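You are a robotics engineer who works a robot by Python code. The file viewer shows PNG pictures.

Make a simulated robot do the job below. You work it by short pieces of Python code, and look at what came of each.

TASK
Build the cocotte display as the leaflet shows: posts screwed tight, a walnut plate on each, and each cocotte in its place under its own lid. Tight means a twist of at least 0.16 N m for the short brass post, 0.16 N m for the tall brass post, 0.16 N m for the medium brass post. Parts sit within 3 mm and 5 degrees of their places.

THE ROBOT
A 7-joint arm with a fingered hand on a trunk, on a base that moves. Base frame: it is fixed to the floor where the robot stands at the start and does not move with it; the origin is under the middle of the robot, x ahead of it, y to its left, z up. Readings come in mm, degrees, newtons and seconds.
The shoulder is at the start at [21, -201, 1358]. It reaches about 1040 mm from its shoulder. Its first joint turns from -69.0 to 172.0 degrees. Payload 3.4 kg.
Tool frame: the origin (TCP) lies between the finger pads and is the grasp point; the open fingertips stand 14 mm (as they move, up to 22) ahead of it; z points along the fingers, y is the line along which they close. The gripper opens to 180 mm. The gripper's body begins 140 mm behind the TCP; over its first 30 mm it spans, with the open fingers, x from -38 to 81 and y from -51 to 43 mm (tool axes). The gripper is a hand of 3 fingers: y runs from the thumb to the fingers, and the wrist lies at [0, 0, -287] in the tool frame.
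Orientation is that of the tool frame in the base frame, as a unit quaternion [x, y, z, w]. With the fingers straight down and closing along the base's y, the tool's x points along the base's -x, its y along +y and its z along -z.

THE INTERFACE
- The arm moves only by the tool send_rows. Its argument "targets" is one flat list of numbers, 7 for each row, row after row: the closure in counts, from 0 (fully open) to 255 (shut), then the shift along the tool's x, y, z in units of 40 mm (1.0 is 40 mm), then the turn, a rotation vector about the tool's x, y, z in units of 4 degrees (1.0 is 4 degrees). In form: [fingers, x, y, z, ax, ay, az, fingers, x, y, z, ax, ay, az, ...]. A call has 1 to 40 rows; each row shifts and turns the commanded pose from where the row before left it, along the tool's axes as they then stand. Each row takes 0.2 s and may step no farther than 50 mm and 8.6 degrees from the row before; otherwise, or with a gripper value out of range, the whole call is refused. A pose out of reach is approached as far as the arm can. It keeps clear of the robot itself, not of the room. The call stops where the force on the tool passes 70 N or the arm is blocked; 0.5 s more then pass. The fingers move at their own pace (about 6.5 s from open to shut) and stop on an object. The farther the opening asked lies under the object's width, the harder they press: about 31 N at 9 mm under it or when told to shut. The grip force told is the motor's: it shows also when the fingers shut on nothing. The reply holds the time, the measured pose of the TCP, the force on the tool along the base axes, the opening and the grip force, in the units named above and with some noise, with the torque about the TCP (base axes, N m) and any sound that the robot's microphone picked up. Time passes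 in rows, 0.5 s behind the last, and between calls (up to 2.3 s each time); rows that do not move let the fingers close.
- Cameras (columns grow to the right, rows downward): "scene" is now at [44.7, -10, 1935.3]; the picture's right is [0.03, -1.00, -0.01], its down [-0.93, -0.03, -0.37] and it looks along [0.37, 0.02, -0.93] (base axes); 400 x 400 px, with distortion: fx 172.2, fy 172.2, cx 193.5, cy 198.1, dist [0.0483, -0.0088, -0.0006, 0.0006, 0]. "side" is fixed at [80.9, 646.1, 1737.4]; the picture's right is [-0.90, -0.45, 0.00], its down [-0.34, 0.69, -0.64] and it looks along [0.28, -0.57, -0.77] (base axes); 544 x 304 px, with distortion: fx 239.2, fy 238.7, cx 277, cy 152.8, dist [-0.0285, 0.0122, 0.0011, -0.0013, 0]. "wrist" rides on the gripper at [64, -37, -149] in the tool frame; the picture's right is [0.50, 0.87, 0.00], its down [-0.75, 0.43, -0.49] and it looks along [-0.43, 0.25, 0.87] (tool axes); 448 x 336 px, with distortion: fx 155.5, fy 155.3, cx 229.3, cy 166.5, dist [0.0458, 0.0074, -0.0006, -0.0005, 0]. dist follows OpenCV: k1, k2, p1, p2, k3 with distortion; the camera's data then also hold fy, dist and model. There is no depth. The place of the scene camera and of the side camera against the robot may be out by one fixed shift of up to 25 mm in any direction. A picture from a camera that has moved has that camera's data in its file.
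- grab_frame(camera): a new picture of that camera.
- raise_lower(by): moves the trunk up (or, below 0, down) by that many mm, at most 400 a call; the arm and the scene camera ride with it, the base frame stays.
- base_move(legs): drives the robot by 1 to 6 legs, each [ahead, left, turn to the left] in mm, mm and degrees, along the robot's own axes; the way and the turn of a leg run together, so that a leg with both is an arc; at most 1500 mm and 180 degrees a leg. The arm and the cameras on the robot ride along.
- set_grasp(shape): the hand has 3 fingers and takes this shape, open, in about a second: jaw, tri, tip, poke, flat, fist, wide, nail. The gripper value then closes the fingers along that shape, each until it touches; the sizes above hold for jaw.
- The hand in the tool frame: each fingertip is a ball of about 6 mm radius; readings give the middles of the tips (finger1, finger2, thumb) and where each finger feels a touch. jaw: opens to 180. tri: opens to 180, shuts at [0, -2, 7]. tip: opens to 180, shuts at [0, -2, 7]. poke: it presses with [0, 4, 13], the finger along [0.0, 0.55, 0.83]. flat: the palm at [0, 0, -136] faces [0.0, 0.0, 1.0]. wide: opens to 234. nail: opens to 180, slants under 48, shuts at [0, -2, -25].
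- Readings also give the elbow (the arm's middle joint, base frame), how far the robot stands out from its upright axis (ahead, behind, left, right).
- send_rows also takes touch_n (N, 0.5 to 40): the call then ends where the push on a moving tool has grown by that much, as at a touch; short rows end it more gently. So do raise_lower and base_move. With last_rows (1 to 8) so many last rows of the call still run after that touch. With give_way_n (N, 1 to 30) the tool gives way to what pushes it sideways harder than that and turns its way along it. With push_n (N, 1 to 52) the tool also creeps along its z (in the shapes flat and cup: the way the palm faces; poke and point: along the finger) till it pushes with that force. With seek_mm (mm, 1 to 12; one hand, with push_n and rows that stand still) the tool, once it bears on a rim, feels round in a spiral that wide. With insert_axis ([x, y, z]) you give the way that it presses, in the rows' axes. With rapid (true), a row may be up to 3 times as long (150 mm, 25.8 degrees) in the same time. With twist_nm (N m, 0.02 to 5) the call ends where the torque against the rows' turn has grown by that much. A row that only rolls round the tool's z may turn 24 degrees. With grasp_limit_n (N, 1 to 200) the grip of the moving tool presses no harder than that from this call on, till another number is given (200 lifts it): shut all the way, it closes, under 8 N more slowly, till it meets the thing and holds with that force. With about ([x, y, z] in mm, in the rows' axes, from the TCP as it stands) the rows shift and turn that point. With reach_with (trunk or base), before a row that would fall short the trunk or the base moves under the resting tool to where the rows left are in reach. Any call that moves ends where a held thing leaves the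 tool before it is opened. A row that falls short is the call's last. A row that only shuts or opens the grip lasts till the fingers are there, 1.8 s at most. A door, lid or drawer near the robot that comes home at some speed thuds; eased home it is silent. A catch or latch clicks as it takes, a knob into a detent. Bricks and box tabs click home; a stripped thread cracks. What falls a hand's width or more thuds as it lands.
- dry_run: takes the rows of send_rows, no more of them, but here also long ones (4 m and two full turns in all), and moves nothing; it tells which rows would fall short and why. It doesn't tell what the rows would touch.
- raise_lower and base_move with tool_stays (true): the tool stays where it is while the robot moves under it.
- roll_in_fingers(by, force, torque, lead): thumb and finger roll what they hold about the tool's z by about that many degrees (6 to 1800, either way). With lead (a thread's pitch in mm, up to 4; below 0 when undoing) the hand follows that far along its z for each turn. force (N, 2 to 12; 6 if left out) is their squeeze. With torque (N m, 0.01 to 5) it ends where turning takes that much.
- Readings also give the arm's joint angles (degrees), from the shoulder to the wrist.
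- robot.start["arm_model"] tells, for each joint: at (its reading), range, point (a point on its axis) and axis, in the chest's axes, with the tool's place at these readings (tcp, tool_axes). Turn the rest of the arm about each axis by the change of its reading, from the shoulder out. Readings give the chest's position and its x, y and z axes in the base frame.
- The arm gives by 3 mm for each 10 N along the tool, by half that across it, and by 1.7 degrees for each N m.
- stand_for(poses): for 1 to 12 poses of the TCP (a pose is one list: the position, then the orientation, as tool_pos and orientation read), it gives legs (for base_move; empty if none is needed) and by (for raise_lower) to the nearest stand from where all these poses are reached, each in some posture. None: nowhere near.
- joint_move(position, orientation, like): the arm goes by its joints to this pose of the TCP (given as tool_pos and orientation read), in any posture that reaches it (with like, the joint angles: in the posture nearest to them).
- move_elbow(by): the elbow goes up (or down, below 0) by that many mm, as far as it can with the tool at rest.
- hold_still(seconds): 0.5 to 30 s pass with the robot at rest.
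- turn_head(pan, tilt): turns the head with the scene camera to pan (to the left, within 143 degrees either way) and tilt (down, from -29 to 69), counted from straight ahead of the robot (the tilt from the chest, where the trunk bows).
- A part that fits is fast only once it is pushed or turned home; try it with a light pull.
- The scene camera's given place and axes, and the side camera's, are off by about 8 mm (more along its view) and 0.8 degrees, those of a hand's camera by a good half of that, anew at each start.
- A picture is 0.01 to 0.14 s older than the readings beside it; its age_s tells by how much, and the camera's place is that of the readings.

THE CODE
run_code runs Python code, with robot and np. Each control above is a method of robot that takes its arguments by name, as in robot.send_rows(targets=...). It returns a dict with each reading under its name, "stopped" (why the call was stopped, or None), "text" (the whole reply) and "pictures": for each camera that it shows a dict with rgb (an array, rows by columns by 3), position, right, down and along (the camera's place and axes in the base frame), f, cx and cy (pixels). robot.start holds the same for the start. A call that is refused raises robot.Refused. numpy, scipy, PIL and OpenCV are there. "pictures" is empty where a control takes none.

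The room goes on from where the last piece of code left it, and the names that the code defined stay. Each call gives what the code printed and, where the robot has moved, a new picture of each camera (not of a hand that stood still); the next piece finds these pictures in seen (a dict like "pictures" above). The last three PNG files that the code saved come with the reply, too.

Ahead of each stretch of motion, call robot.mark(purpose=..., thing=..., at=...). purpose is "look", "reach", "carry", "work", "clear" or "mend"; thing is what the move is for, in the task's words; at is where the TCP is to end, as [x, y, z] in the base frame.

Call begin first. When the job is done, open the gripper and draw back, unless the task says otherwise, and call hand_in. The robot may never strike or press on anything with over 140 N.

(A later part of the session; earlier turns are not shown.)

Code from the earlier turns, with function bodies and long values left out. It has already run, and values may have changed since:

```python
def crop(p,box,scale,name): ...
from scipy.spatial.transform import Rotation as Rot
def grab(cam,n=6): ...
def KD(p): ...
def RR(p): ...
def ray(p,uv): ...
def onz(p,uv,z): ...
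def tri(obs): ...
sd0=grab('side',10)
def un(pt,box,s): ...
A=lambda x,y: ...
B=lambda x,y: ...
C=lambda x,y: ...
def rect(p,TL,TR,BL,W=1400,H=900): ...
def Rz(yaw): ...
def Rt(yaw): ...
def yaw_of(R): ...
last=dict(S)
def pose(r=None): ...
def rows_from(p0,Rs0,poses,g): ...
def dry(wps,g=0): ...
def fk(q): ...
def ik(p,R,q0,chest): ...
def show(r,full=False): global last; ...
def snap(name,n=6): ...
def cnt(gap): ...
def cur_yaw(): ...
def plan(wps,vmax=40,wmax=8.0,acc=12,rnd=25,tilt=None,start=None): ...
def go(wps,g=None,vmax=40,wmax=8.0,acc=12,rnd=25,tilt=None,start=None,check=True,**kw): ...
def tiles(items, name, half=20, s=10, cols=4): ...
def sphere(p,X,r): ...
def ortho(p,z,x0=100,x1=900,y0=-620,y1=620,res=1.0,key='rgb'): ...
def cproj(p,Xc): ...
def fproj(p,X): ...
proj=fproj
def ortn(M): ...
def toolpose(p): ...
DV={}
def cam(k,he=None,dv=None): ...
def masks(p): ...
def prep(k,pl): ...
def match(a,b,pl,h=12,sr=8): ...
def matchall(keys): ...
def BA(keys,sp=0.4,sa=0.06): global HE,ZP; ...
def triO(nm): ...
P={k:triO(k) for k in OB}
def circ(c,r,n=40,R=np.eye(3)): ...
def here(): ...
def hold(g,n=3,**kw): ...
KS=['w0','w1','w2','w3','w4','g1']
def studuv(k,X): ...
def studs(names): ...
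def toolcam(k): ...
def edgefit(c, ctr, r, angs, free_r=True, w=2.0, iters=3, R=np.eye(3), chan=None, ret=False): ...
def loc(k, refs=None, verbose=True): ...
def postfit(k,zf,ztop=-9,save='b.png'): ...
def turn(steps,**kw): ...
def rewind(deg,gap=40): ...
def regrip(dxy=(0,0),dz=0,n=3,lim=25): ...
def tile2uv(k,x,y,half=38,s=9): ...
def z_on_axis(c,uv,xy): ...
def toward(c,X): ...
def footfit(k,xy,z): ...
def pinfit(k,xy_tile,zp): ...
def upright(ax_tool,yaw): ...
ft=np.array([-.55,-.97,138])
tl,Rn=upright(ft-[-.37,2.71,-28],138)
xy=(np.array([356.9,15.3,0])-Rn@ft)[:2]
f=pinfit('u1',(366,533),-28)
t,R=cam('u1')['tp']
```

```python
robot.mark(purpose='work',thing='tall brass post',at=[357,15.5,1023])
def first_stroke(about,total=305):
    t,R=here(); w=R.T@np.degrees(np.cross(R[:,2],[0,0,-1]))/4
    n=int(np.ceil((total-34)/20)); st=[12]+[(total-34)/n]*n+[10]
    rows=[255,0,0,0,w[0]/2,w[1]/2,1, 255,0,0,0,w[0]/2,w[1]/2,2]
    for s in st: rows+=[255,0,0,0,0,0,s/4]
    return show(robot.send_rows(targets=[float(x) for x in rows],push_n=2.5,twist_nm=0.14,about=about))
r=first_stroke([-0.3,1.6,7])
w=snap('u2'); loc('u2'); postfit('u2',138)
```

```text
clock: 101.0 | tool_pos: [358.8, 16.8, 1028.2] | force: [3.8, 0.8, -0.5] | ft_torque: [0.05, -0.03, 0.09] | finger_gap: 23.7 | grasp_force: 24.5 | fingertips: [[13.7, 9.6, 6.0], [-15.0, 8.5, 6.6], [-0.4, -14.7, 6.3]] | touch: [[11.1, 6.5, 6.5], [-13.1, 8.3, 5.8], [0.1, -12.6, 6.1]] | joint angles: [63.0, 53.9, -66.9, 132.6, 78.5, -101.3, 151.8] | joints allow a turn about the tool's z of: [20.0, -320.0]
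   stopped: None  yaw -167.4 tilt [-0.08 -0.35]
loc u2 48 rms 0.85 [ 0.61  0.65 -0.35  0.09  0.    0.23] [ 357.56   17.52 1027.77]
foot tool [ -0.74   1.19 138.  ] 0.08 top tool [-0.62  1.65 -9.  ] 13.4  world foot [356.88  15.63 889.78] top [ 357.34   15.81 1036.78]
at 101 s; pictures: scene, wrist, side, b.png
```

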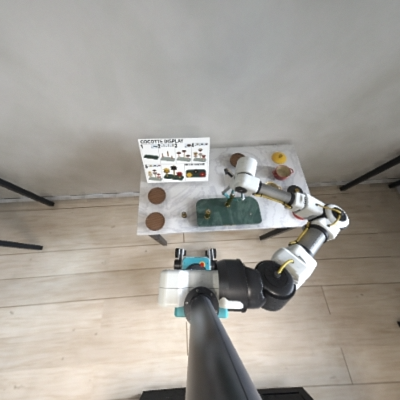

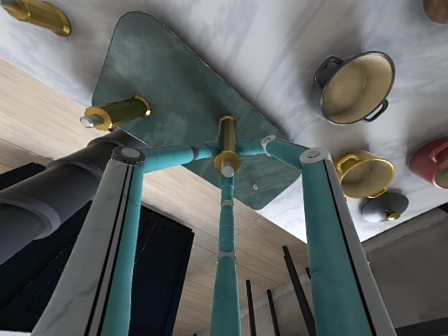

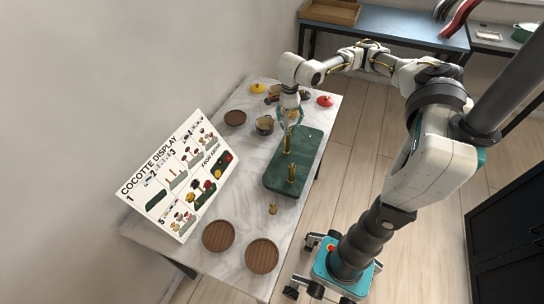

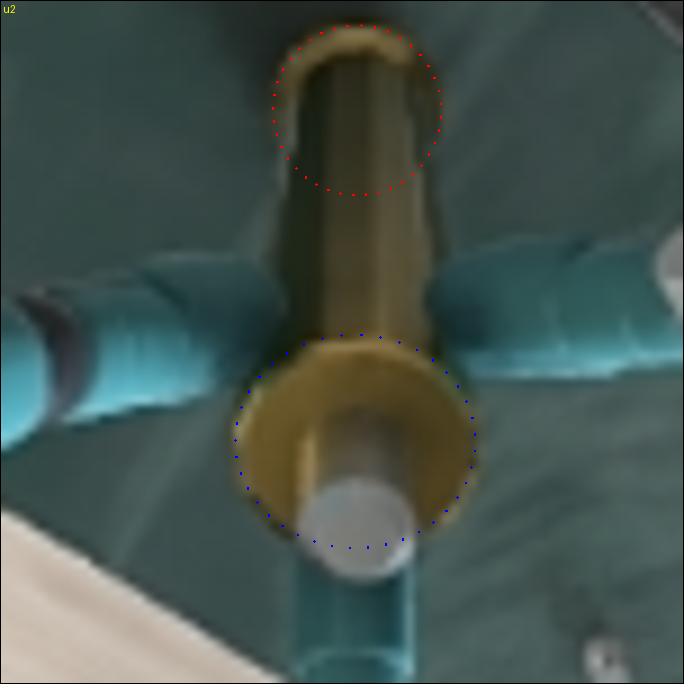

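```python
def stroke(total,step=18,tw=0.14):
    n=int(np.ceil((total-16)/step)); return turn([8]+[(total-16)/n]*n+[8],push_n=2.5,twist_nm=tw)
tot=305
for i in range(3):
    r=rewind(305)
    if r['stopped']: break
    r=regrip((0,-1.6) if i==0 else (0,0),0.5,n=2)
    r=stroke(305,18 if i<2 else 14)
    if r['stopped'] or np.hypot(*r['force'][:2])>9: break
    tot+=305
print(tot)
w=snap('u3'); loc('u3'); postfit('u3',136)
```

```text
clock: 106.2 | tool_pos: [358.6, 16.5, 1026.8] | force: [0.1, -0.1, -0.1] | ft_torque: [-0.01, -0.01, 0.03] | finger_gap: 41.3 | grasp_force: 0.0 | fingertips: [[22.1, 13.0, 7.1], [-23.2, 12.6, 6.9], [-0.4, -27.1, 7.0]] | joint angles: [73.7, 56.2, -79.3, 132.8, 81.1, -94.2, -152.4] | joints allow a turn about the tool's z of: [330.0, -20.0]
   stopped: None  yaw 138.1 tilt [-0.15 -0.07]
clock: 107.4 | tool_pos: [357.7, 14.9, 1027.1] | force: [-0.3, -0.6, 0.4] | mean force: [0.0, 0.06, 0.35] | ft_torque: [-0.02, 0.02, 0.03] | finger_gap: 25.2 | grasp_force: 11.6 | fingertips: [[17.6, 10.3, 6.6], [-15.7, 8.2, 8.0], [-0.5, -20.1, 7.4]] | touch: [[12.3, 6.7, 7.2], [-10.6, 5.9, 8.0], [0.8, -13.8, 7.4]] | joint angles: [73.6, 56.4, -79.2, 132.8, 81.1, -94.2, -152.5] | joints allow a turn about the tool's z of: [330.0, -20.0]
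   stopped: None  yaw 137.9 tilt [-0.15 -0.07]
clock: 111.9 | tool_pos: [358.0, 14.7, 1025.1] | force: [0.6, -1.7, 3.7] | ft_torque: [-0.03, -0.03, 0.06] | finger_gap: 24.5 | grasp_force: 25.6 | fingertips: [[15.5, 8.6, 7.0], [-13.3, 7.1, 7.2], [-0.4, -17.3, 5.2]] | touch: [[11.6, 8.4, 7.0], [-9.5, 7.1, 7.3], [0.2, -13.5, 5.7]] | joint angles: [57.1, 52.3, -60.8, 132.5, 76.3, -104.9, 150.5] | joints allow a turn about the tool's z of: [20.0, -320.0]
   stopped: None  yaw -167.0 tilt [ 0.15 -0.33]
clock: 116.3 | tool_pos: [358.1, 14.9, 1025.0] | force: [-0.5, 0.0, 0.4] | ft_torque: [-0.02, 0.0, 0.0] | finger_gap: 40.1 | grasp_force: 0.0 | fingertips: [[23.0, 12.6, 7.4], [-22.5, 12.7, 7.4], [0.3, -25.3, 6.8]] | joint angles: [69.9, 55.7, -75.4, 132.6, 80.0, -96.3, -153.2] | joints allow a turn about the tool's z of: [330.0, -20.0]
   stopped: None  yaw 138.3 tilt [-0.08 -0.21]
clock: 117.8 | tool_pos: [357.9, 15.8, 1024.7] | force: [0.4, 1.0, 0.1] | mean force: [0.57, 0.61, -0.02] | ft_torque: [-0.04, 0.02, 0.01] | finger_gap: 23.9 | grasp_force: 17.4 | fingertips: [[15.8, 8.1, 6.5], [-14.4, 7.2, 6.6], [-1.0, -16.6, 6.2]] | touch: [[11.6, 6.6, 6.6], [-11.2, 7.2, 6.6], [0.1, -14.0, 5.7]] | joint angles: [69.9, 55.7, -75.4, 132.6, 79.9, -96.3, -153.1] | joints allow a turn about the tool's z of: [330.0, -20.0]
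   stopped: None  yaw 138.2 tilt [ 0.07 -0.15]
clock: 122.2 | tool_pos: [358.8, 16.2, 1021.6] | force: [1.3, 0.1, 1.2] | ft_torque: [-0.06, -0.06, 0.05] | finger_gap: 24.5 | grasp_force: 25.4 | fingertips: [[14.4, 7.7, 6.7], [-14.4, 7.2, 6.6], [-0.2, -16.0, 5.9]] | touch: [[12.7, 7.6, 6.7], [-10.2, 7.0, 6.8], [-0.2, -12.9, 5.5]] | joint angles: [52.6, 50.8, -55.8, 132.6, 74.7, -107.6, 149.5] | joints allow a turn about the tool's z of: [20.0, -320.0]
   stopped: None  yaw -167.0 tilt [0.11 0.01]
clock: 126.6 | tool_pos: [356.5, 15.6, 1022.6] | force: [0.1, 0.3, -0.3] | ft_torque: [0.0, 0.0, 0.0] | finger_gap: 40.2 | grasp_force: 0.0 | fingertips: [[23.0, 12.8, 6.5], [-23.8, 13.4, 7.4], [-0.3, -26.8, 6.4]] | joint angles: [70.8, 56.0, -76.9, 132.7, 79.9, -95.1, -153.3] | joints allow a turn about the tool's z of: [330.0, -20.0]
   stopped: None  yaw 138.4 tilt [ 0. -0.]
clock: 128.4 | tool_pos: [357.0, 16.1, 1022.3] | force: [1.1, 3.1, -0.4] | mean force: [0.29, 2.06, 0.25] | ft_torque: [0.04, -0.01, 0.08] | finger_gap: 22.9 | grasp_force: 24.9 | fingertips: [[14.9, 9.6, 7.4], [-12.8, 7.1, 7.3], [0.0, -16.1, 7.0]] | touch: [[12.5, 7.7, 7.0], [-11.0, 5.5, 7.1], [1.3, -13.2, 6.4]] | joint angles: [70.7, 56.1, -76.9, 132.6, 79.9, -95.0, -153.3] | joints allow a turn about the tool's z of: [330.0, -20.0]
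   stopped: None  yaw 138.4 tilt [ 0. -0.]
clock: 133.6 | tool_pos: [356.3, 15.3, 1019.5] | force: [-0.7, -0.6, 3.9] | ft_torque: [0.0, -0.02, 0.03] | finger_gap: 23.4 | grasp_force: 24.6 | fingertips: [[15.5, 9.1, 7.0], [-13.2, 7.8, 6.3], [0.0, -16.1, 5.4]] | touch: [[13.5, 8.3, 6.5], [-9.7, 7.2, 5.5], [0.6, -13.1, 6.3]] | joint angles: [52.9, 51.1, -56.9, 132.7, 74.2, -106.8, 149.7] | joints allow a turn about the tool's z of: [20.0, -320.0]
   stopped: None  yaw -167.0 tilt [0.34 0.04]
1220
loc u3 46 rms 0.79 [ 0.02  1.03 -0.04  0.07  0.01  0.18] [ 355.63   15.54 1019.77]
foot tool [  0.53   0.44 136.  ] 0.17 top tool [-0.22  1.52 -9.  ] 13.8  world foot [357.16  15.3  883.78] top [ 355.7    14.01 1028.77]
at 134 s; pictures: scene, wrist, side, b.png
```

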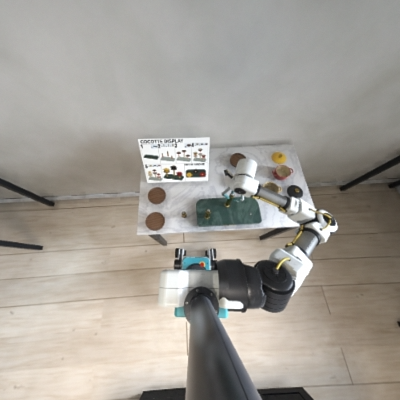

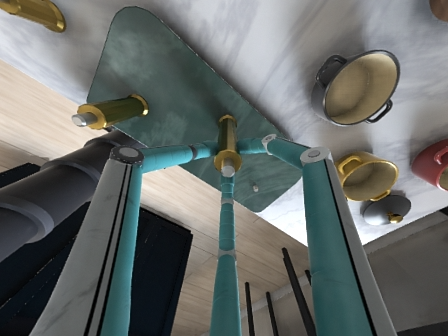

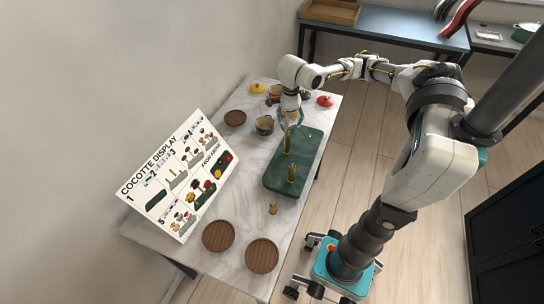

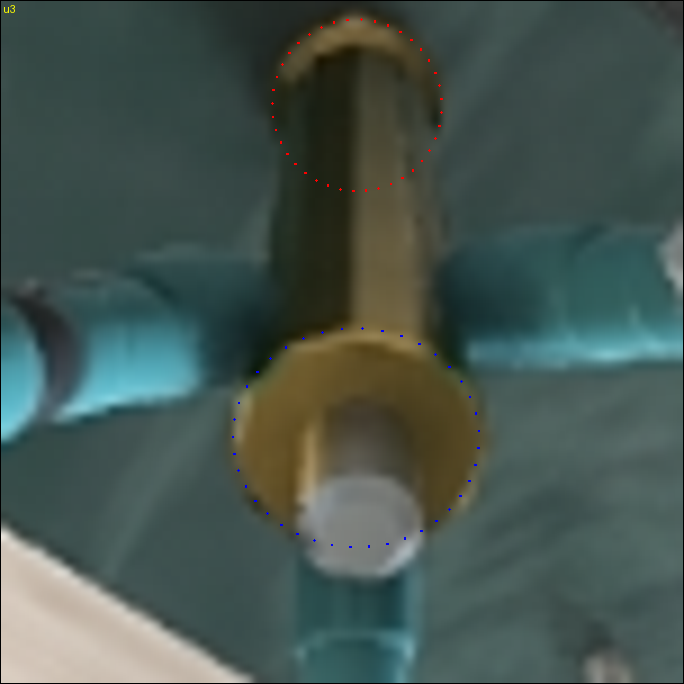

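```python
r=rewind(295)
r=regrip((0.6,0),0.5,n=3)
r=turn([8]+[14]*11+[10,8]+[5]*22,push_n=2.5,twist_nm=0.14)
```

```text
clock: 138.0 | tool_pos: [356.2, 15.4, 1019.4] | force: [0.4, 0.3, -0.6] | ft_torque: [-0.02, -0.02, -0.01] | finger_gap: 41.1 | grasp_force: 0.1 | fingertips: [[23.2, 13.3, 6.4], [-23.0, 14.1, 7.6], [0.6, -25.3, 7.3]] | joint angles: [68.9, 55.7, -75.3, 132.6, 79.0, -96.0, -143.2] | joints allow a turn about the tool's z of: [320.0, -30.0]
   stopped: None  yaw 128.2 tilt [-0.05 -0.1 ]
clock: 140.1 | tool_pos: [359.0, 15.6, 1018.6] | force: [2.8, 1.7, 0.2] | mean force: [2.28, 1.55, 0.16] | ft_torque: [-0.04, -0.03, 0.0] | finger_gap: 23.6 | grasp_force: 24.5 | fingertips: [[15.3, 9.0, 7.1], [-14.0, 8.4, 5.8], [0.6, -15.4, 7.0]] | touch: [[12.1, 7.9, 6.6], [-10.6, 6.0, 5.7], [0.5, -12.4, 5.9]] | joint angles: [68.9, 55.7, -75.3, 132.5, 78.9, -95.9, -143.2] | joints allow a turn about the tool's z of: [320.0, -30.0]
   stopped: None  yaw 127.9 tilt [-0.05 -0.1 ]
clock: 145.1 | tool_pos: [356.7, 14.0, 1016.8] | force: [-1.4, -2.0, 1.3] | ft_torque: [0.02, -0.03, 0.08] | finger_gap: 24.0 | grasp_force: 25.2 | fingertips: [[16.1, 7.5, 7.0], [-13.3, 10.7, 6.5], [0.6, -15.4, 7.0]] | touch: [[13.4, 7.7, 7.0], [-9.9, 8.9, 6.0], [0.7, -11.9, 5.5]] | joint angles: [56.8, 52.8, -61.7, 132.4, 75.6, -103.6, 65.2] | joints allow a turn about the tool's z of: [110.0, -240.0] | stopped in row 21: the torque grew by the amount asked; the commanded pose is now the measured one
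   stopped: stopped in row 21: the torque grew by the amount asked; the commanded pose is now the measured one  yaw -82.1 tilt [0. 0.]
at 145 s; pictures: scene, wrist, side
```

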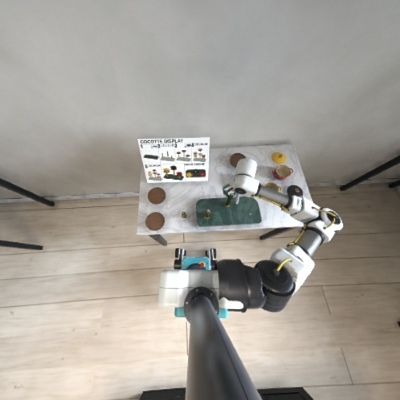

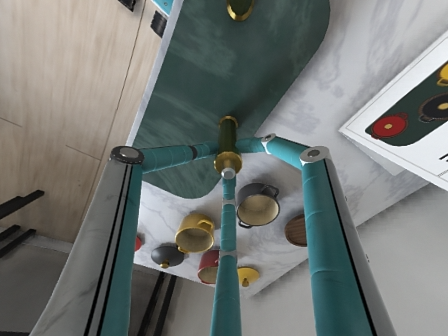

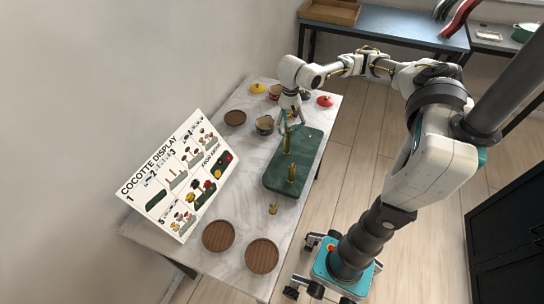

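```python
r=turn([1.6]*4,twist_nm=0.22)
w=snap('u4')
```

```text
clock: 146.4 | tool_pos: [356.6, 14.5, 1016.9] | force: [-1.0, 0.5, 1.0] | ft_torque: [0.08, -0.03, 0.23] | finger_gap: 23.9 | grasp_force: 24.9 | fingertips: [[14.4, 8.1, 6.8], [-12.8, 9.9, 6.1], [0.6, -15.4, 7.0]] | touch: [[12.7, 7.0, 7.0], [-9.7, 8.6, 6.4], [0.8, -12.1, 5.2]] | joint angles: [56.4, 52.7, -61.3, 132.4, 75.5, -103.9, 71.1] | joints allow a turn about the tool's z of: [100.0, -240.0]
   stopped: None  yaw -88.1 tilt [0. 0.]
at 146 s; pictures: scene, wrist, side
```

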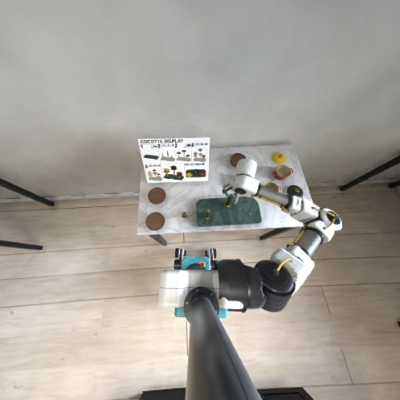

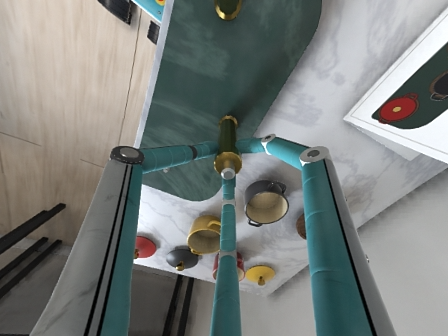

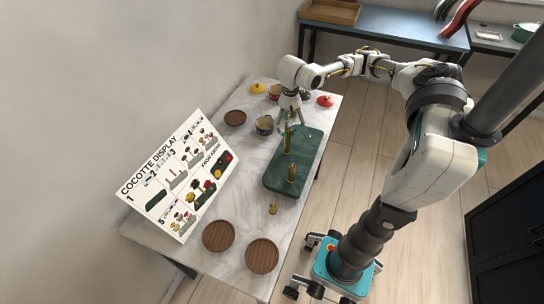

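```python
r=turn([1.5],twist_nm=0.12)
assert r['ft_torque'][2]>0.2
robot.mark(purpose='clear',thing='tall brass post',at=[357,15,1075])
r=hold(cnt(52),1)
robot.mark(purpose='reach',thing='short brass post',at=[288.3,290.3,892])
t,R=here()
r=go([(t[0],t[1],1074,-80),(345,60,1090,-68),(296,262,1045,10),(288.3,290.3,990,32),(288.3,290.3,942,40)],vmax=36,acc=11,rnd=20,start=(t,R))
w=snap('w6'); loc('w6'); f=footfit('w6',(288.3,290.3),853); print(f[:3]); c=cam('w6'); x,y,_=f[0]
tiles([(c,proj(c,[x,y,890])[0],[proj(c,circ(f[0],17)),proj(c,circ([x,y,900],13.5)),proj(c,circ([x,y,917],6,16))],'w6')],'b.png',half=36,s=9)
```

```text
clock: 147.1 | tool_pos: [356.8, 14.5, 1016.8] | force: [-3.5, 1.8, 0.4] | ft_torque: [0.02, -0.05, 0.24] | finger_gap: 23.9 | grasp_force: 24.8 | fingertips: [[14.4, 8.1, 6.8], [-12.8, 9.9, 6.1], [0.6, -15.4, 7.0]] | touch: [[13.3, 7.2, 7.3], [-12.0, 7.7, 5.8], [0.1, -12.2, 5.7]] | joint angles: [56.3, 52.7, -61.1, 132.3, 75.5, -103.8, 72.5] | joints allow a turn about the tool's z of: [100.0, -240.0]
   stopped: None  yaw -89.5 tilt [-0.08  0.08]
clock: 148.5 | tool_pos: [358.3, 12.9, 1017.4] | force: [-0.5, -0.4, 0.0] | mean force: [-0.62, 0.61, 0.44] | ft_torque: [0.02, -0.02, -0.01] | finger_gap: 50.4 | grasp_force: 0.0 | fingertips: [[27.1, 16.5, 7.1], [-28.3, 16.4, 7.7], [0.3, -31.6, 6.7]] | joint angles: [56.3, 52.7, -61.0, 132.3, 75.5, -103.9, 72.9] | joints allow a turn about the tool's z of: [100.0, -240.0]
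   stopped: None  yaw -90.0 tilt [-0.16  0.  ]
rows 20 aim [288.3 290.3 942. ]
clock: 153.0 | tool_pos: [288.6, 291.6, 940.8] | force: [0.7, 0.8, 0.5] | ft_torque: [-0.03, 0.01, -0.02] | finger_gap: 50.4 | grasp_force: 0.1 | fingertips: [[27.1, 16.5, 7.1], [-28.3, 16.4, 7.7], [0.3, -31.6, 6.7]] | joint angles: [70.8, 16.8, -94.5, 122.6, 69.1, -91.7, -23.2] | joints allow a turn about the tool's z of: [200.0, -150.0]
   stopped: None  yaw 39.5 tilt [-0.19  0.18]
loc w6 42 rms 0.74 [-2.28  0.57 -0.68  0.02  0.08 -0.02] [286.53 292.8  941.61]
(array([286.49, 290.55, 853.  ]), np.float64(17.050043298002), 0.45943894291499837)
at 153 s; pictures: scene, wrist, side, b.png
```

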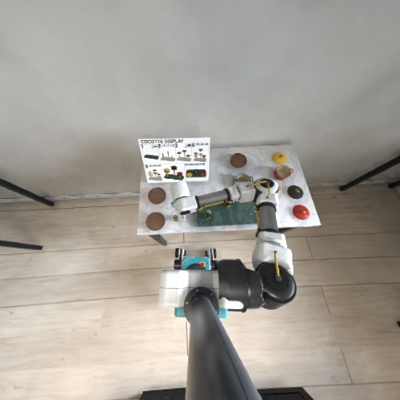

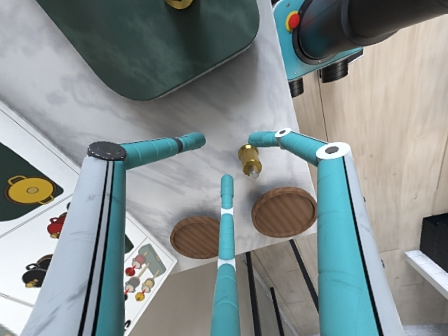

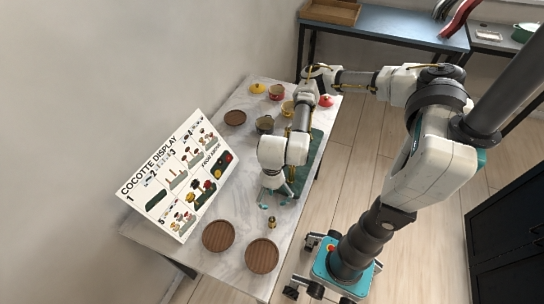

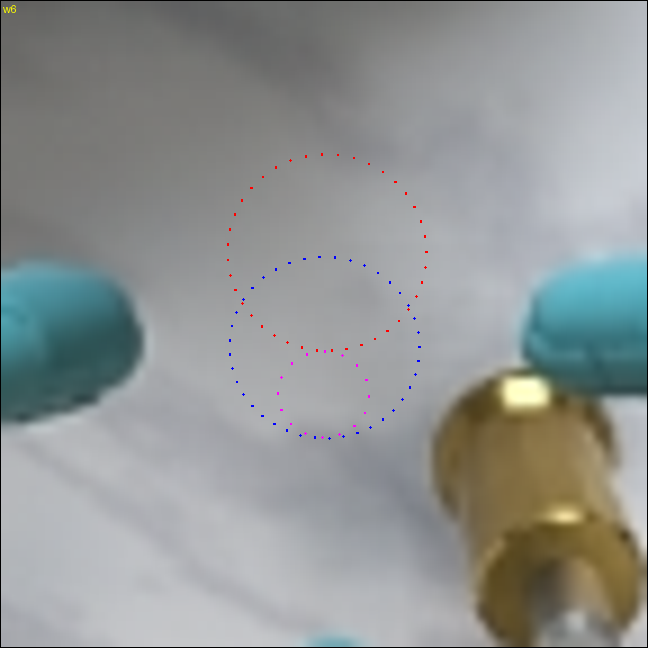

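```python
c=cam('w6'); u=proj(c,[286.49,290.55,890])[0]; uv=np.array([round(u[0])-36+526/9-.5,round(u[1])-36+455/9-.5]); s1=onz(c,uv,853)[0]
f=footfit('w6',s1[:2],853); print(s1,f[:3]); x,y,_=f[0]
w=snap('w6b'); DV['w6b']=DV['w6']; c=cam('w6b')
tiles([(c,proj(c,[x,y,890])[0],[proj(c,circ(f[0],17)),proj(c,circ([x,y,900],13.5)),proj(c,circ([x,y,917],6,16))],'w6b')],'b.png',half=30,s=10)
sd1=grab('side',8)
d=np.clip(abs(sd1['f32']/sd1['f32'][200:280,160:260].mean()-sd0['f32']/sd0['f32'][200:280,160:260].mean())*400,0,255).astype(np.uint8)
im=np.hstack([sd0['rgb'][60:304,110:350],sd1['rgb'][60:304,110:350],d[60:304,110:350]]); crop(im,(0,0,720,244),2.2,'a.png')
```

```text
[265.3  338.18 853.  ] (array([266.3 , 339.31, 853.  ]), np.float64(17.05000370631509), 0.2170647452982764)
at 153 s; pictures: b.png, a.png
```

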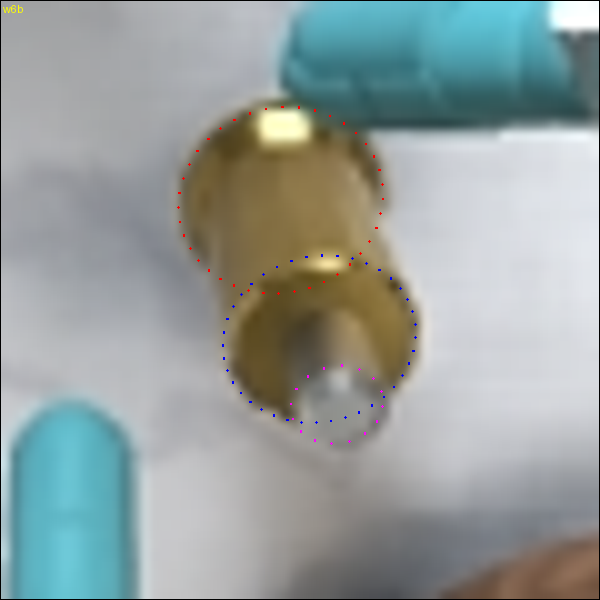

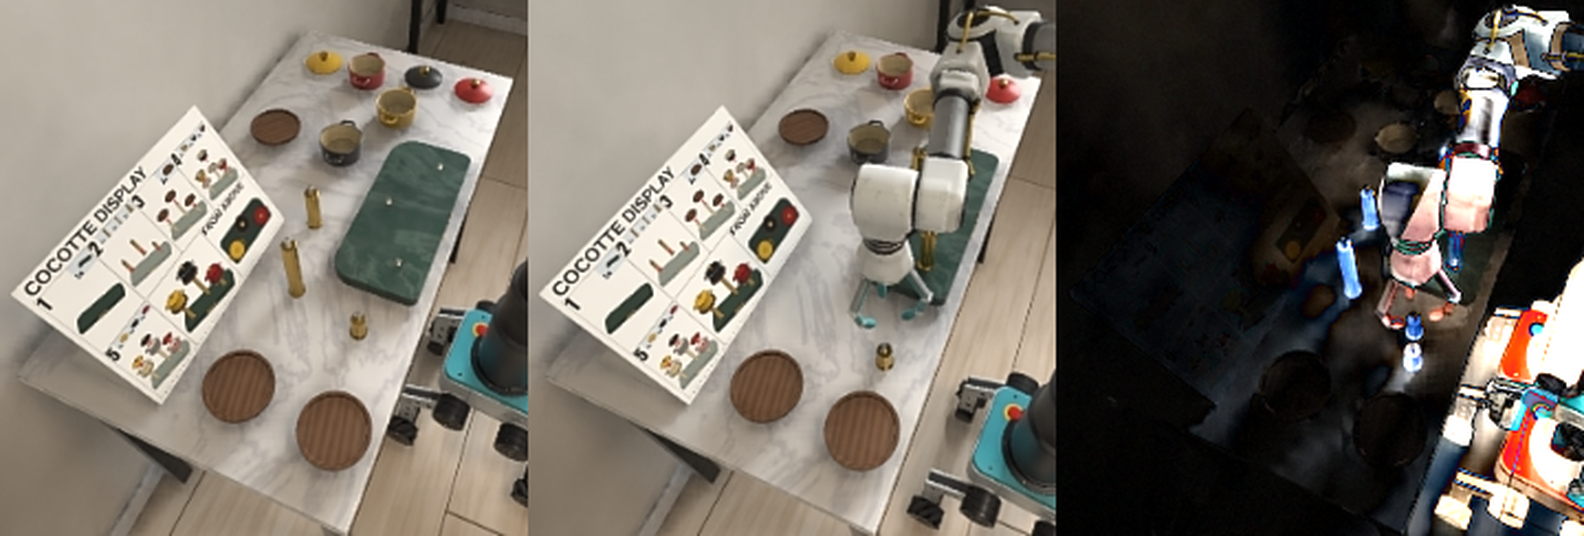

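```python
robot.mark(purpose='reach',thing='short brass post',at=[266.3,339.3,892])
r=go([(266.3,339.3,941,48)],vmax=20,acc=9,start=cam('w6')['tp'])
w=snap('w7'); loc('w7',KS+['w5','w6']); f=footfit('w7',(266.3,339.3),853); print(f[:3]); c=cam('w7'); x,y,_=f[0]
tiles([(c,proj(c,[x,y,890])[0],[proj(c,circ(f[0],17)),proj(c,circ([x,y,900],13.5)),proj(c,circ([x,y,917],6,16))],'w7')],'b.png',half=30,s=9)
```

```text
rows 5 aim [266.3 339.3 941. ]
clock: 154.4 | tool_pos: [267.1, 337.2, 939.9] | force: [-0.1, -0.4, 0.5] | ft_torque: [0.02, -0.04, -0.02] | finger_gap: 50.4 | grasp_force: 0.1 | fingertips: [[27.1, 16.5, 7.1], [-28.3, 16.4, 7.7], [0.3, -31.6, 6.7]] | joint angles: [71.0, 9.5, -95.9, 119.6, 69.0, -92.0, -27.3] | joints allow a turn about the tool's z of: [210.0, -150.0]
   stopped: None  yaw 48.3 tilt [ 0.09 -0.21]
loc w7 69 rms 0.66 [-2.17  0.28  0.66  0.01  0.06 -0.04] [265.63 337.78 940.49]
(array([263.29, 344.23, 853.  ]), np.float64(17.050003906163298), 0.1027644678828774)
at 154 s; pictures: scene, wrist, side, b.png
```

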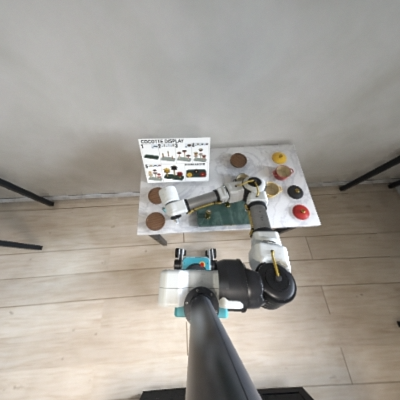

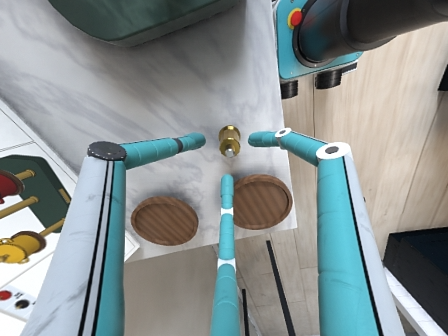

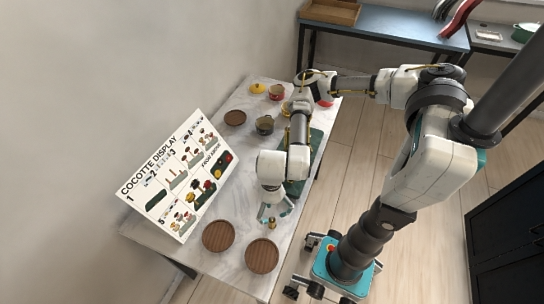

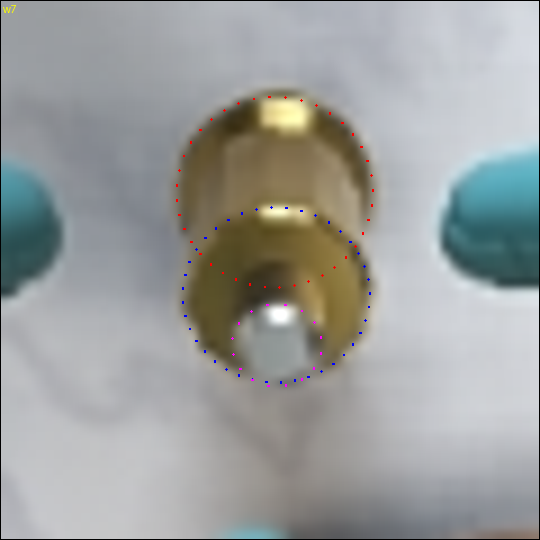

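```python
r=show(robot.hold_still(seconds=0.5))
w=snap('w8'); loc('w8',KS+['w5','w6']); f2=footfit('w8',f[0][:2],853); print(f2[:3])
assert np.linalg.norm(f2[0]-f[0])<1.5
x,y,_=f2[0]
r=go([(x,y,922,50),(x,y,892,50)],g=cnt(44),vmax=18,acc=7,rnd=10,start=cam('w8')['tp'])
r=hold(255,5,grasp_limit_n=25)
w=snap('g3'); loc('g3',KS+['w6','w8']); postfit('g3',39)
```

```text
clock: 154.9 | tool_pos: [267.0, 337.2, 940.0] | force: [-0.4, 0.1, -0.2] | mean force: [-0.04, 0.46, -0.01] | ft_torque: [-0.01, 0.01, -0.01] | finger_gap: 50.4 | grasp_force: 0.1 | fingertips: [[27.1, 16.5, 7.1], [-28.3, 16.4, 7.7], [0.3, -31.6, 6.7]] | joint angles: [71.0, 9.6, -95.9, 119.7, 68.9, -92.0, -27.3]
   stopped: None  yaw 48.3 tilt [ 0.2  -0.16]
loc w8 66 rms 0.69 [-2.45  0.77  0.56 -0.01  0.06  0.14] [265.22 338.36 940.58]
(array([263.36, 344.39, 853.  ]), np.float64(17.049995548561515), 0.09652055041902206)
rows 5 aim [263.36 344.39 892.  ]
clock: 156.3 | tool_pos: [266.9, 342.6, 891.6] | force: [0.4, -1.1, 0.0] | ft_torque: [-0.02, 0.0, -0.02] | finger_gap: 43.0 | grasp_force: 0.1 | fingertips: [[24.8, 14.1, 8.2], [-24.0, 14.4, 8.2], [0.0, -29.1, 7.8]] | joint angles: [67.6, 8.6, -100.0, 115.5, 64.2, -88.3, -30.3] | joints allow a turn about the tool's z of: [220.0, -150.0]
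   stopped: None  yaw 49.6 tilt [-0.11 -0.3 ]
clock: 158.7 | tool_pos: [267.0, 342.7, 891.5] | force: [0.8, -0.1, -0.2] | mean force: [0.03, -0.1, -0.1] | ft_torque: [0.0, 0.02, 0.01] | finger_gap: 23.8 | grasp_force: 24.3 | fingertips: [[14.7, 9.1, 6.8], [-14.2, 9.1, 7.0], [0.3, -14.7, 5.7]] | touch: [[13.1, 7.6, 6.8], [-11.4, 7.1, 7.4], [0.4, -12.5, 5.9]] | joint angles: [67.6, 8.6, -100.0, 115.5, 64.1, -88.3, -30.3] | joints allow a turn about the tool's z of: [220.0, -150.0]
   stopped: None  yaw 49.6 tilt [-0.06 -0.15]
loc g3 50 rms 0.89 [-1.76  1.48 -0.11  0.05  0.04  0.07] [264.25 344.83 891.85]
foot tool [ 0.39 -0.03 39.  ] 0.19 top tool [ 1.62  1.76 -9.  ] 13.5  world foot [263.98 344.55 852.85] top [261.88 344.72 900.86]
at 159 s; pictures: scene, wrist, side, b.png
```

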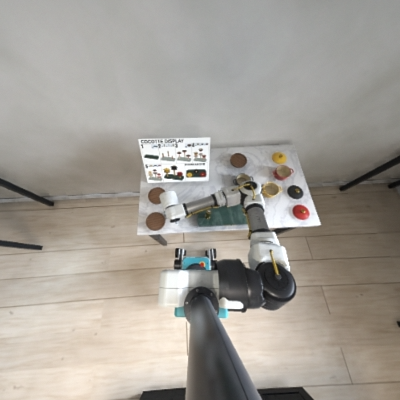

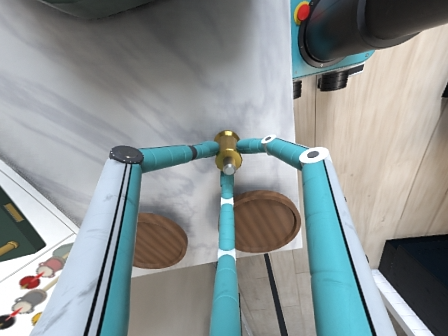

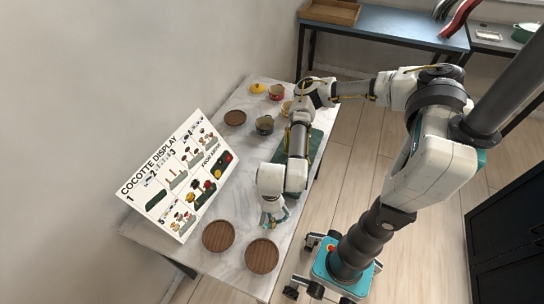

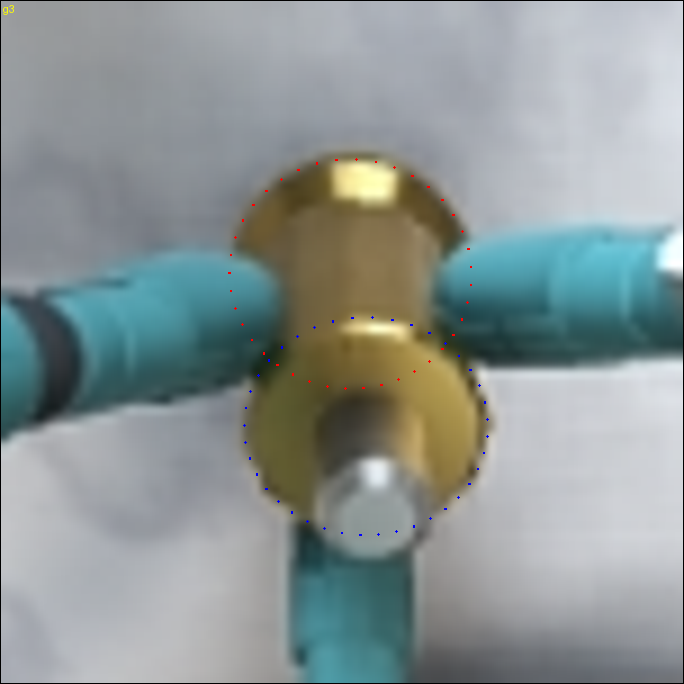

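```python
robot.mark(purpose='carry',thing='short brass post',at=[298.1,-125.3,931])
t,R=cam('g3')['tp']
r=go([(t[0],t[1],950,52),(266,290,1060,64),(270,200,1085,76),(280,-20,1085,98),(296,-115,1040,110),(298.1,-125.3,985,116),(298.1,-125.3,948,118)],vmax=38,acc=11,rnd=35,start=(t,R))
w=snap('h3'); loc('h3'); postfit('h3',39); f=pinfit('h3',(372,507),-26); t,R=cam('h3')['tp']; print(f[:3],t+R@f[0])
```

```text
would fall short: row 13, 14, 15, 16, 17, 18 (row 13: joint 3, 4 at its end (1 is at the shoulder); short by 37.0 mm and 4.0 degrees; another posture of the arm reaches the last pose; with reach_with the robot looks for a place from which the rows are in reach)
fingertips at the last pose, as now bent (base frame): [[300.0, -144.0, 943.0], [286.0, -118.0, 943.0], [314.0, -120.0, 944.0]]
Traceback (most recent call last):
  File "code40", line 4, in <module>
    r=go([(t[0],t[1],950,52),(266,290,1060,64),(270,200,1085,76),(280,-20,1085,98),(296,-115,1040,110),(298.1,-125.3,985,116),(298.1,-125.3,948,118)],vmax=38,acc=11,rnd=35,start=(t,R))
  File "code6", line 38, in go
    if not t.startswith('every row'): print(t); raise RuntimeError('reach')
                                                ^^^^^^^^^^^^^^^^^^^^^^^^^^^
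RuntimeError: reach
at 159 s; pictures: scene, wrist, side
```

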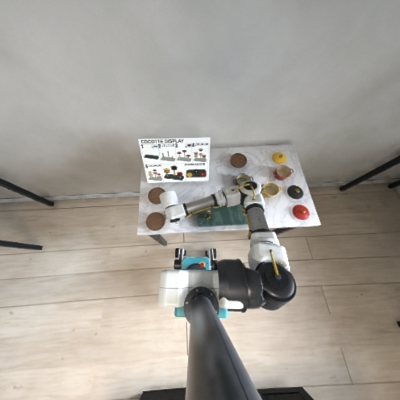

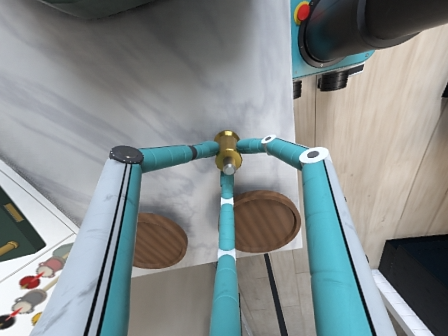

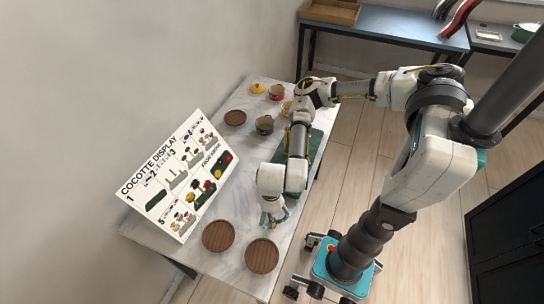

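```python
t,R=cam('g3')['tp']
r=go([(t[0],t[1],950,52),(300,280,1060,64),(345,140,1122,80),(345,-40,1122,98),(305,-118,1050,110),(298.1,-125.3,985,116),(298.1,-125.3,948,118)],vmax=38,acc=11,rnd=35,start=(t,R))
w=snap('h3'); loc('h3'); postfit('h3',39); f=pinfit('h3',(372,507),-26); t,R=cam('h3')['tp']; print(f[:3],t+R@f[0])
```

```text
rows 23 aim [ 298.1 -125.3  948. ]
clock: 163.9 | tool_pos: [301.6, -127.0, 950.3] | force: [-0.1, -0.4, -1.4] | ft_torque: [0.01, 0.01, -0.01] | finger_gap: 23.0 | grasp_force: 25.4 | fingertips: [[14.8, 10.1, 6.7], [-14.2, 9.1, 7.0], [0.3, -14.7, 5.7]] | touch: [[12.9, 8.6, 7.5], [-10.7, 7.3, 7.4], [-0.1, -11.0, 6.8]] | joint angles: [62.3, 78.8, -83.4, 135.8, 70.9, -80.0, -149.3] | joints allow a turn about the tool's z of: [320.0, -20.0]
   stopped: None  yaw 118.0 tilt [-0.22 -0.14]
loc h3 90 rms 0.57 [ 0.88  0.57 -0.39  0.   -0.   -0.04] [ 299.4  -127.48  949.51]
foot tool [ 0.13  0.69 39.  ] 0.08 top tool [ 1.55  2.11 -9.  ] 13.1  world foot [ 298.78 -128.06  910.51] top [ 298.28 -129.81  958.52]
(array([  1.74,   2.27, -26.  ]), np.float64(5.667028821686291), 0.3187412247979708) [ 298.25 -129.99  975.52]
at 164 s; pictures: scene, wrist, side, b.png
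```

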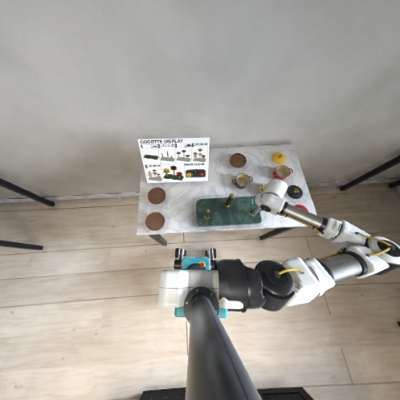

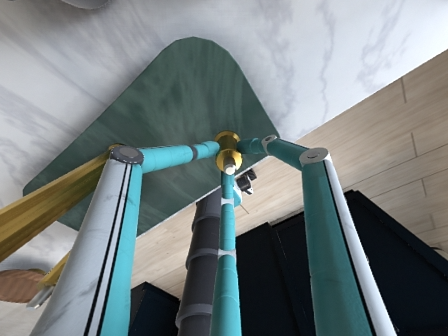

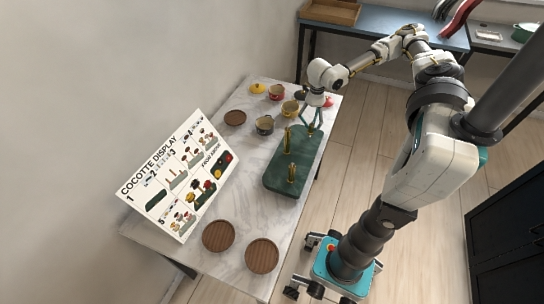

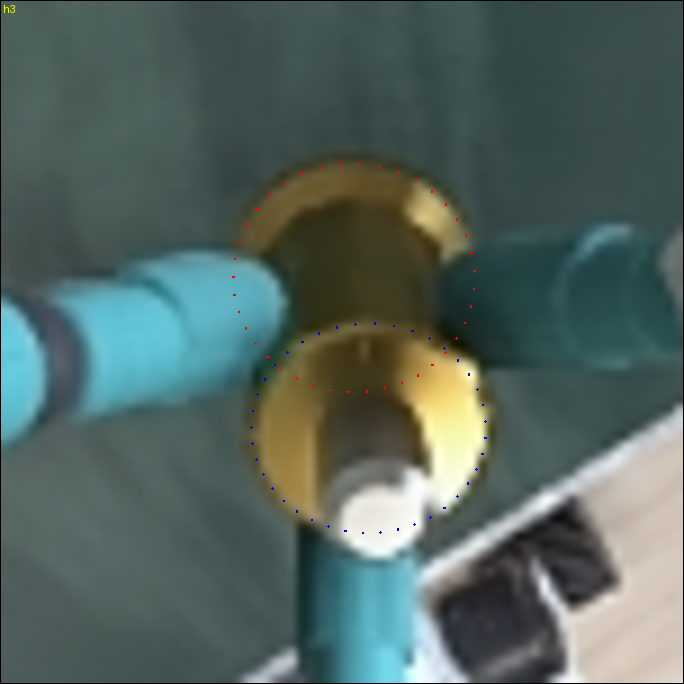

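```python
ft=np.array([.13,.69,39]); tl,Rn=upright(ft-[1.6,2.3,-26],118); xy=(np.array([298.2,-125.1,0])-Rn@ft)[:2]; print(tl,xy)
r=go([(*xy,940,118),(*xy,925,118)],vmax=2.5,acc=2,rnd=3,tilt=tl,start=cam('h3')['tp'],touch_n=3)
w=snap('s1'); loc('s1'); postfit('s1',39); f=pinfit('s1',(372,507),-26); t,R=cam('s1')['tp']; print(f[0],t+R@f[0])
```

```text
[-1.81  0.64] [ 299.19 -123.43]
rows 12 aim [ 299.19 -123.43  925.  ]
clock: 166.7 | tool_pos: [300.4, -122.6, 930.5] | force: [0.0, -0.1, -2.1] | ft_torque: [-0.04, 0.02, -0.02] | finger_gap: 23.1 | grasp_force: 25.2 | fingertips: [[14.6, 8.8, 6.3], [-12.7, 9.0, 7.6], [0.3, -14.7, 5.7]] | touch: [[13.2, 8.4, 7.4], [-11.3, 7.5, 7.1], [0.1, -11.6, 5.9]] | joint angles: [63.8, 76.6, -88.3, 135.0, 67.7, -79.5, -147.0] | joints allow a turn about the tool's z of: [320.0, -20.0] | stopped in row 11: the force on the tool changed by as much as was asked; the commanded pose now lies on the row's line, as far along as the tool got
   stopped: stopped in row 11: the force on the tool changed by as much as was asked; the commanded pose now lies on the row's line, as far along as the tool got  yaw 117.8 tilt [-0.34 -1.67]
loc s1 65 rms 0.76 [-0.54 -0.13 -0.76 -0.02  0.02  0.08] [ 298.99 -122.5   929.67]
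foot tool [ 0.01  1.17 39.  ] 0.15 top tool [ 1.64  1.82 -9.  ] 12.9  world foot [ 297.68 -124.28  890.71] top [ 298.22 -124.52  938.74]
[  2.72   1.83 -26.  ] [ 298.84 -124.93  955.76]
at 167 s; pictures: scene, wrist, side, b.png
```

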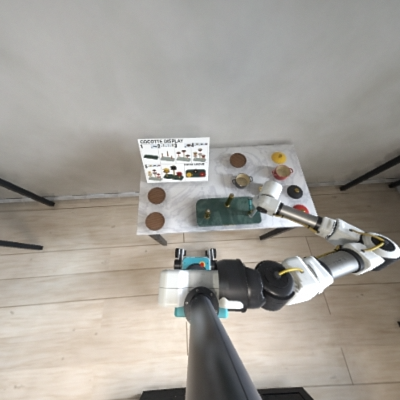

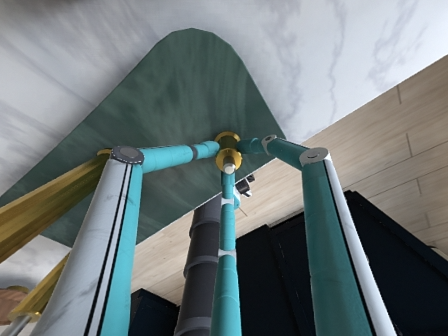

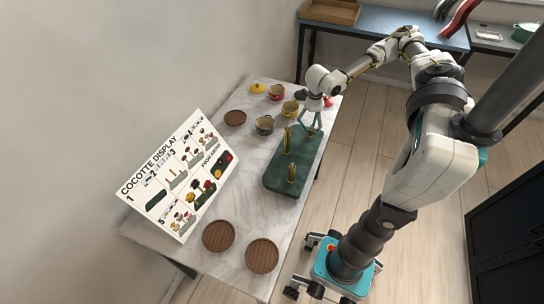

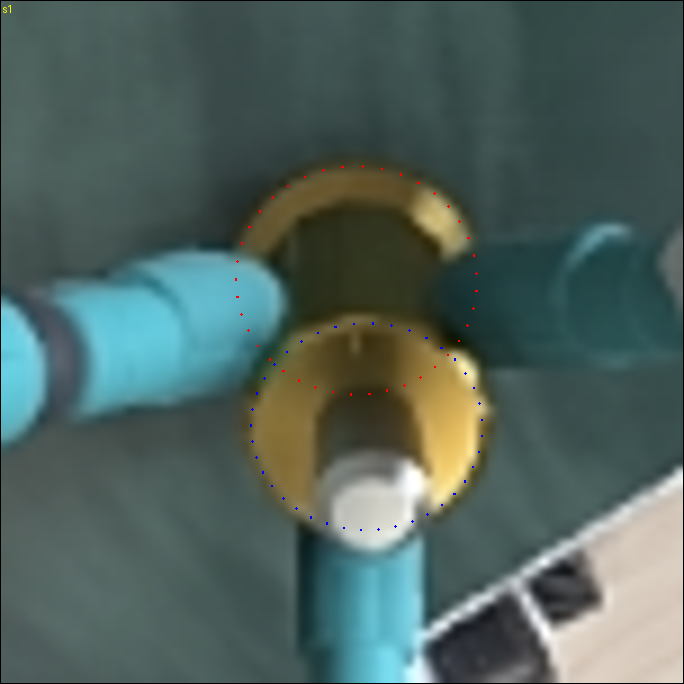

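```python
robot.mark(purpose='work',thing='short brass post',at=[298,-124.7,925])
r=first_stroke([1.0,1.6,7])
assert not r['stopped']
r=rewind(305)
w=snap('s2'); loc('s2'); postfit('s2',39)
```

```text
clock: 170.9 | tool_pos: [298.4, -124.3, 928.8] | force: [-0.9, -1.0, 1.1] | ft_torque: [-0.06, 0.01, 0.09] | finger_gap: 22.8 | grasp_force: 25.0 | fingertips: [[14.6, 8.8, 6.3], [-13.9, 8.5, 6.4], [0.3, -14.7, 5.7]] | touch: [[11.6, 8.3, 6.1], [-10.8, 6.8, 7.2], [0.5, -12.4, 5.8]] | joint angles: [44.2, 76.9, -67.4, 135.1, 66.7, -81.2, 155.2] | joints allow a turn about the tool's z of: [20.0, -320.0]
   stopped: None  yaw 172.9 tilt [0.24 0.1 ]
clock: 175.3 | tool_pos: [298.6, -124.1, 927.3] | force: [-0.5, -0.2, 0.3] | ft_torque: [0.04, -0.02, 0.03] | finger_gap: 39.4 | grasp_force: 0.0 | fingertips: [[21.8, 12.5, 7.4], [-23.6, 12.8, 7.0], [-0.1, -26.7, 7.2]] | joint angles: [55.0, 77.6, -79.3, 134.9, 67.6, -78.8, -149.2] | joints allow a turn about the tool's z of: [320.0, -20.0]
   stopped: None  yaw 118.2 tilt [0.16 0.04]
loc s2 60 rms 0.73 [-0.   -0.57  0.1  -0.04  0.03 -0.18] [ 297.66 -122.96  926.85]
foot tool [ 0.73  0.71 39.  ] 0.13 top tool [ 1.33  0.51 -9.  ] 13.1  world foot [ 297.42 -123.97  887.85] top [ 297.82 -124.37  935.85]
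at 175 s; pictures: scene, wrist, side, b.png
```

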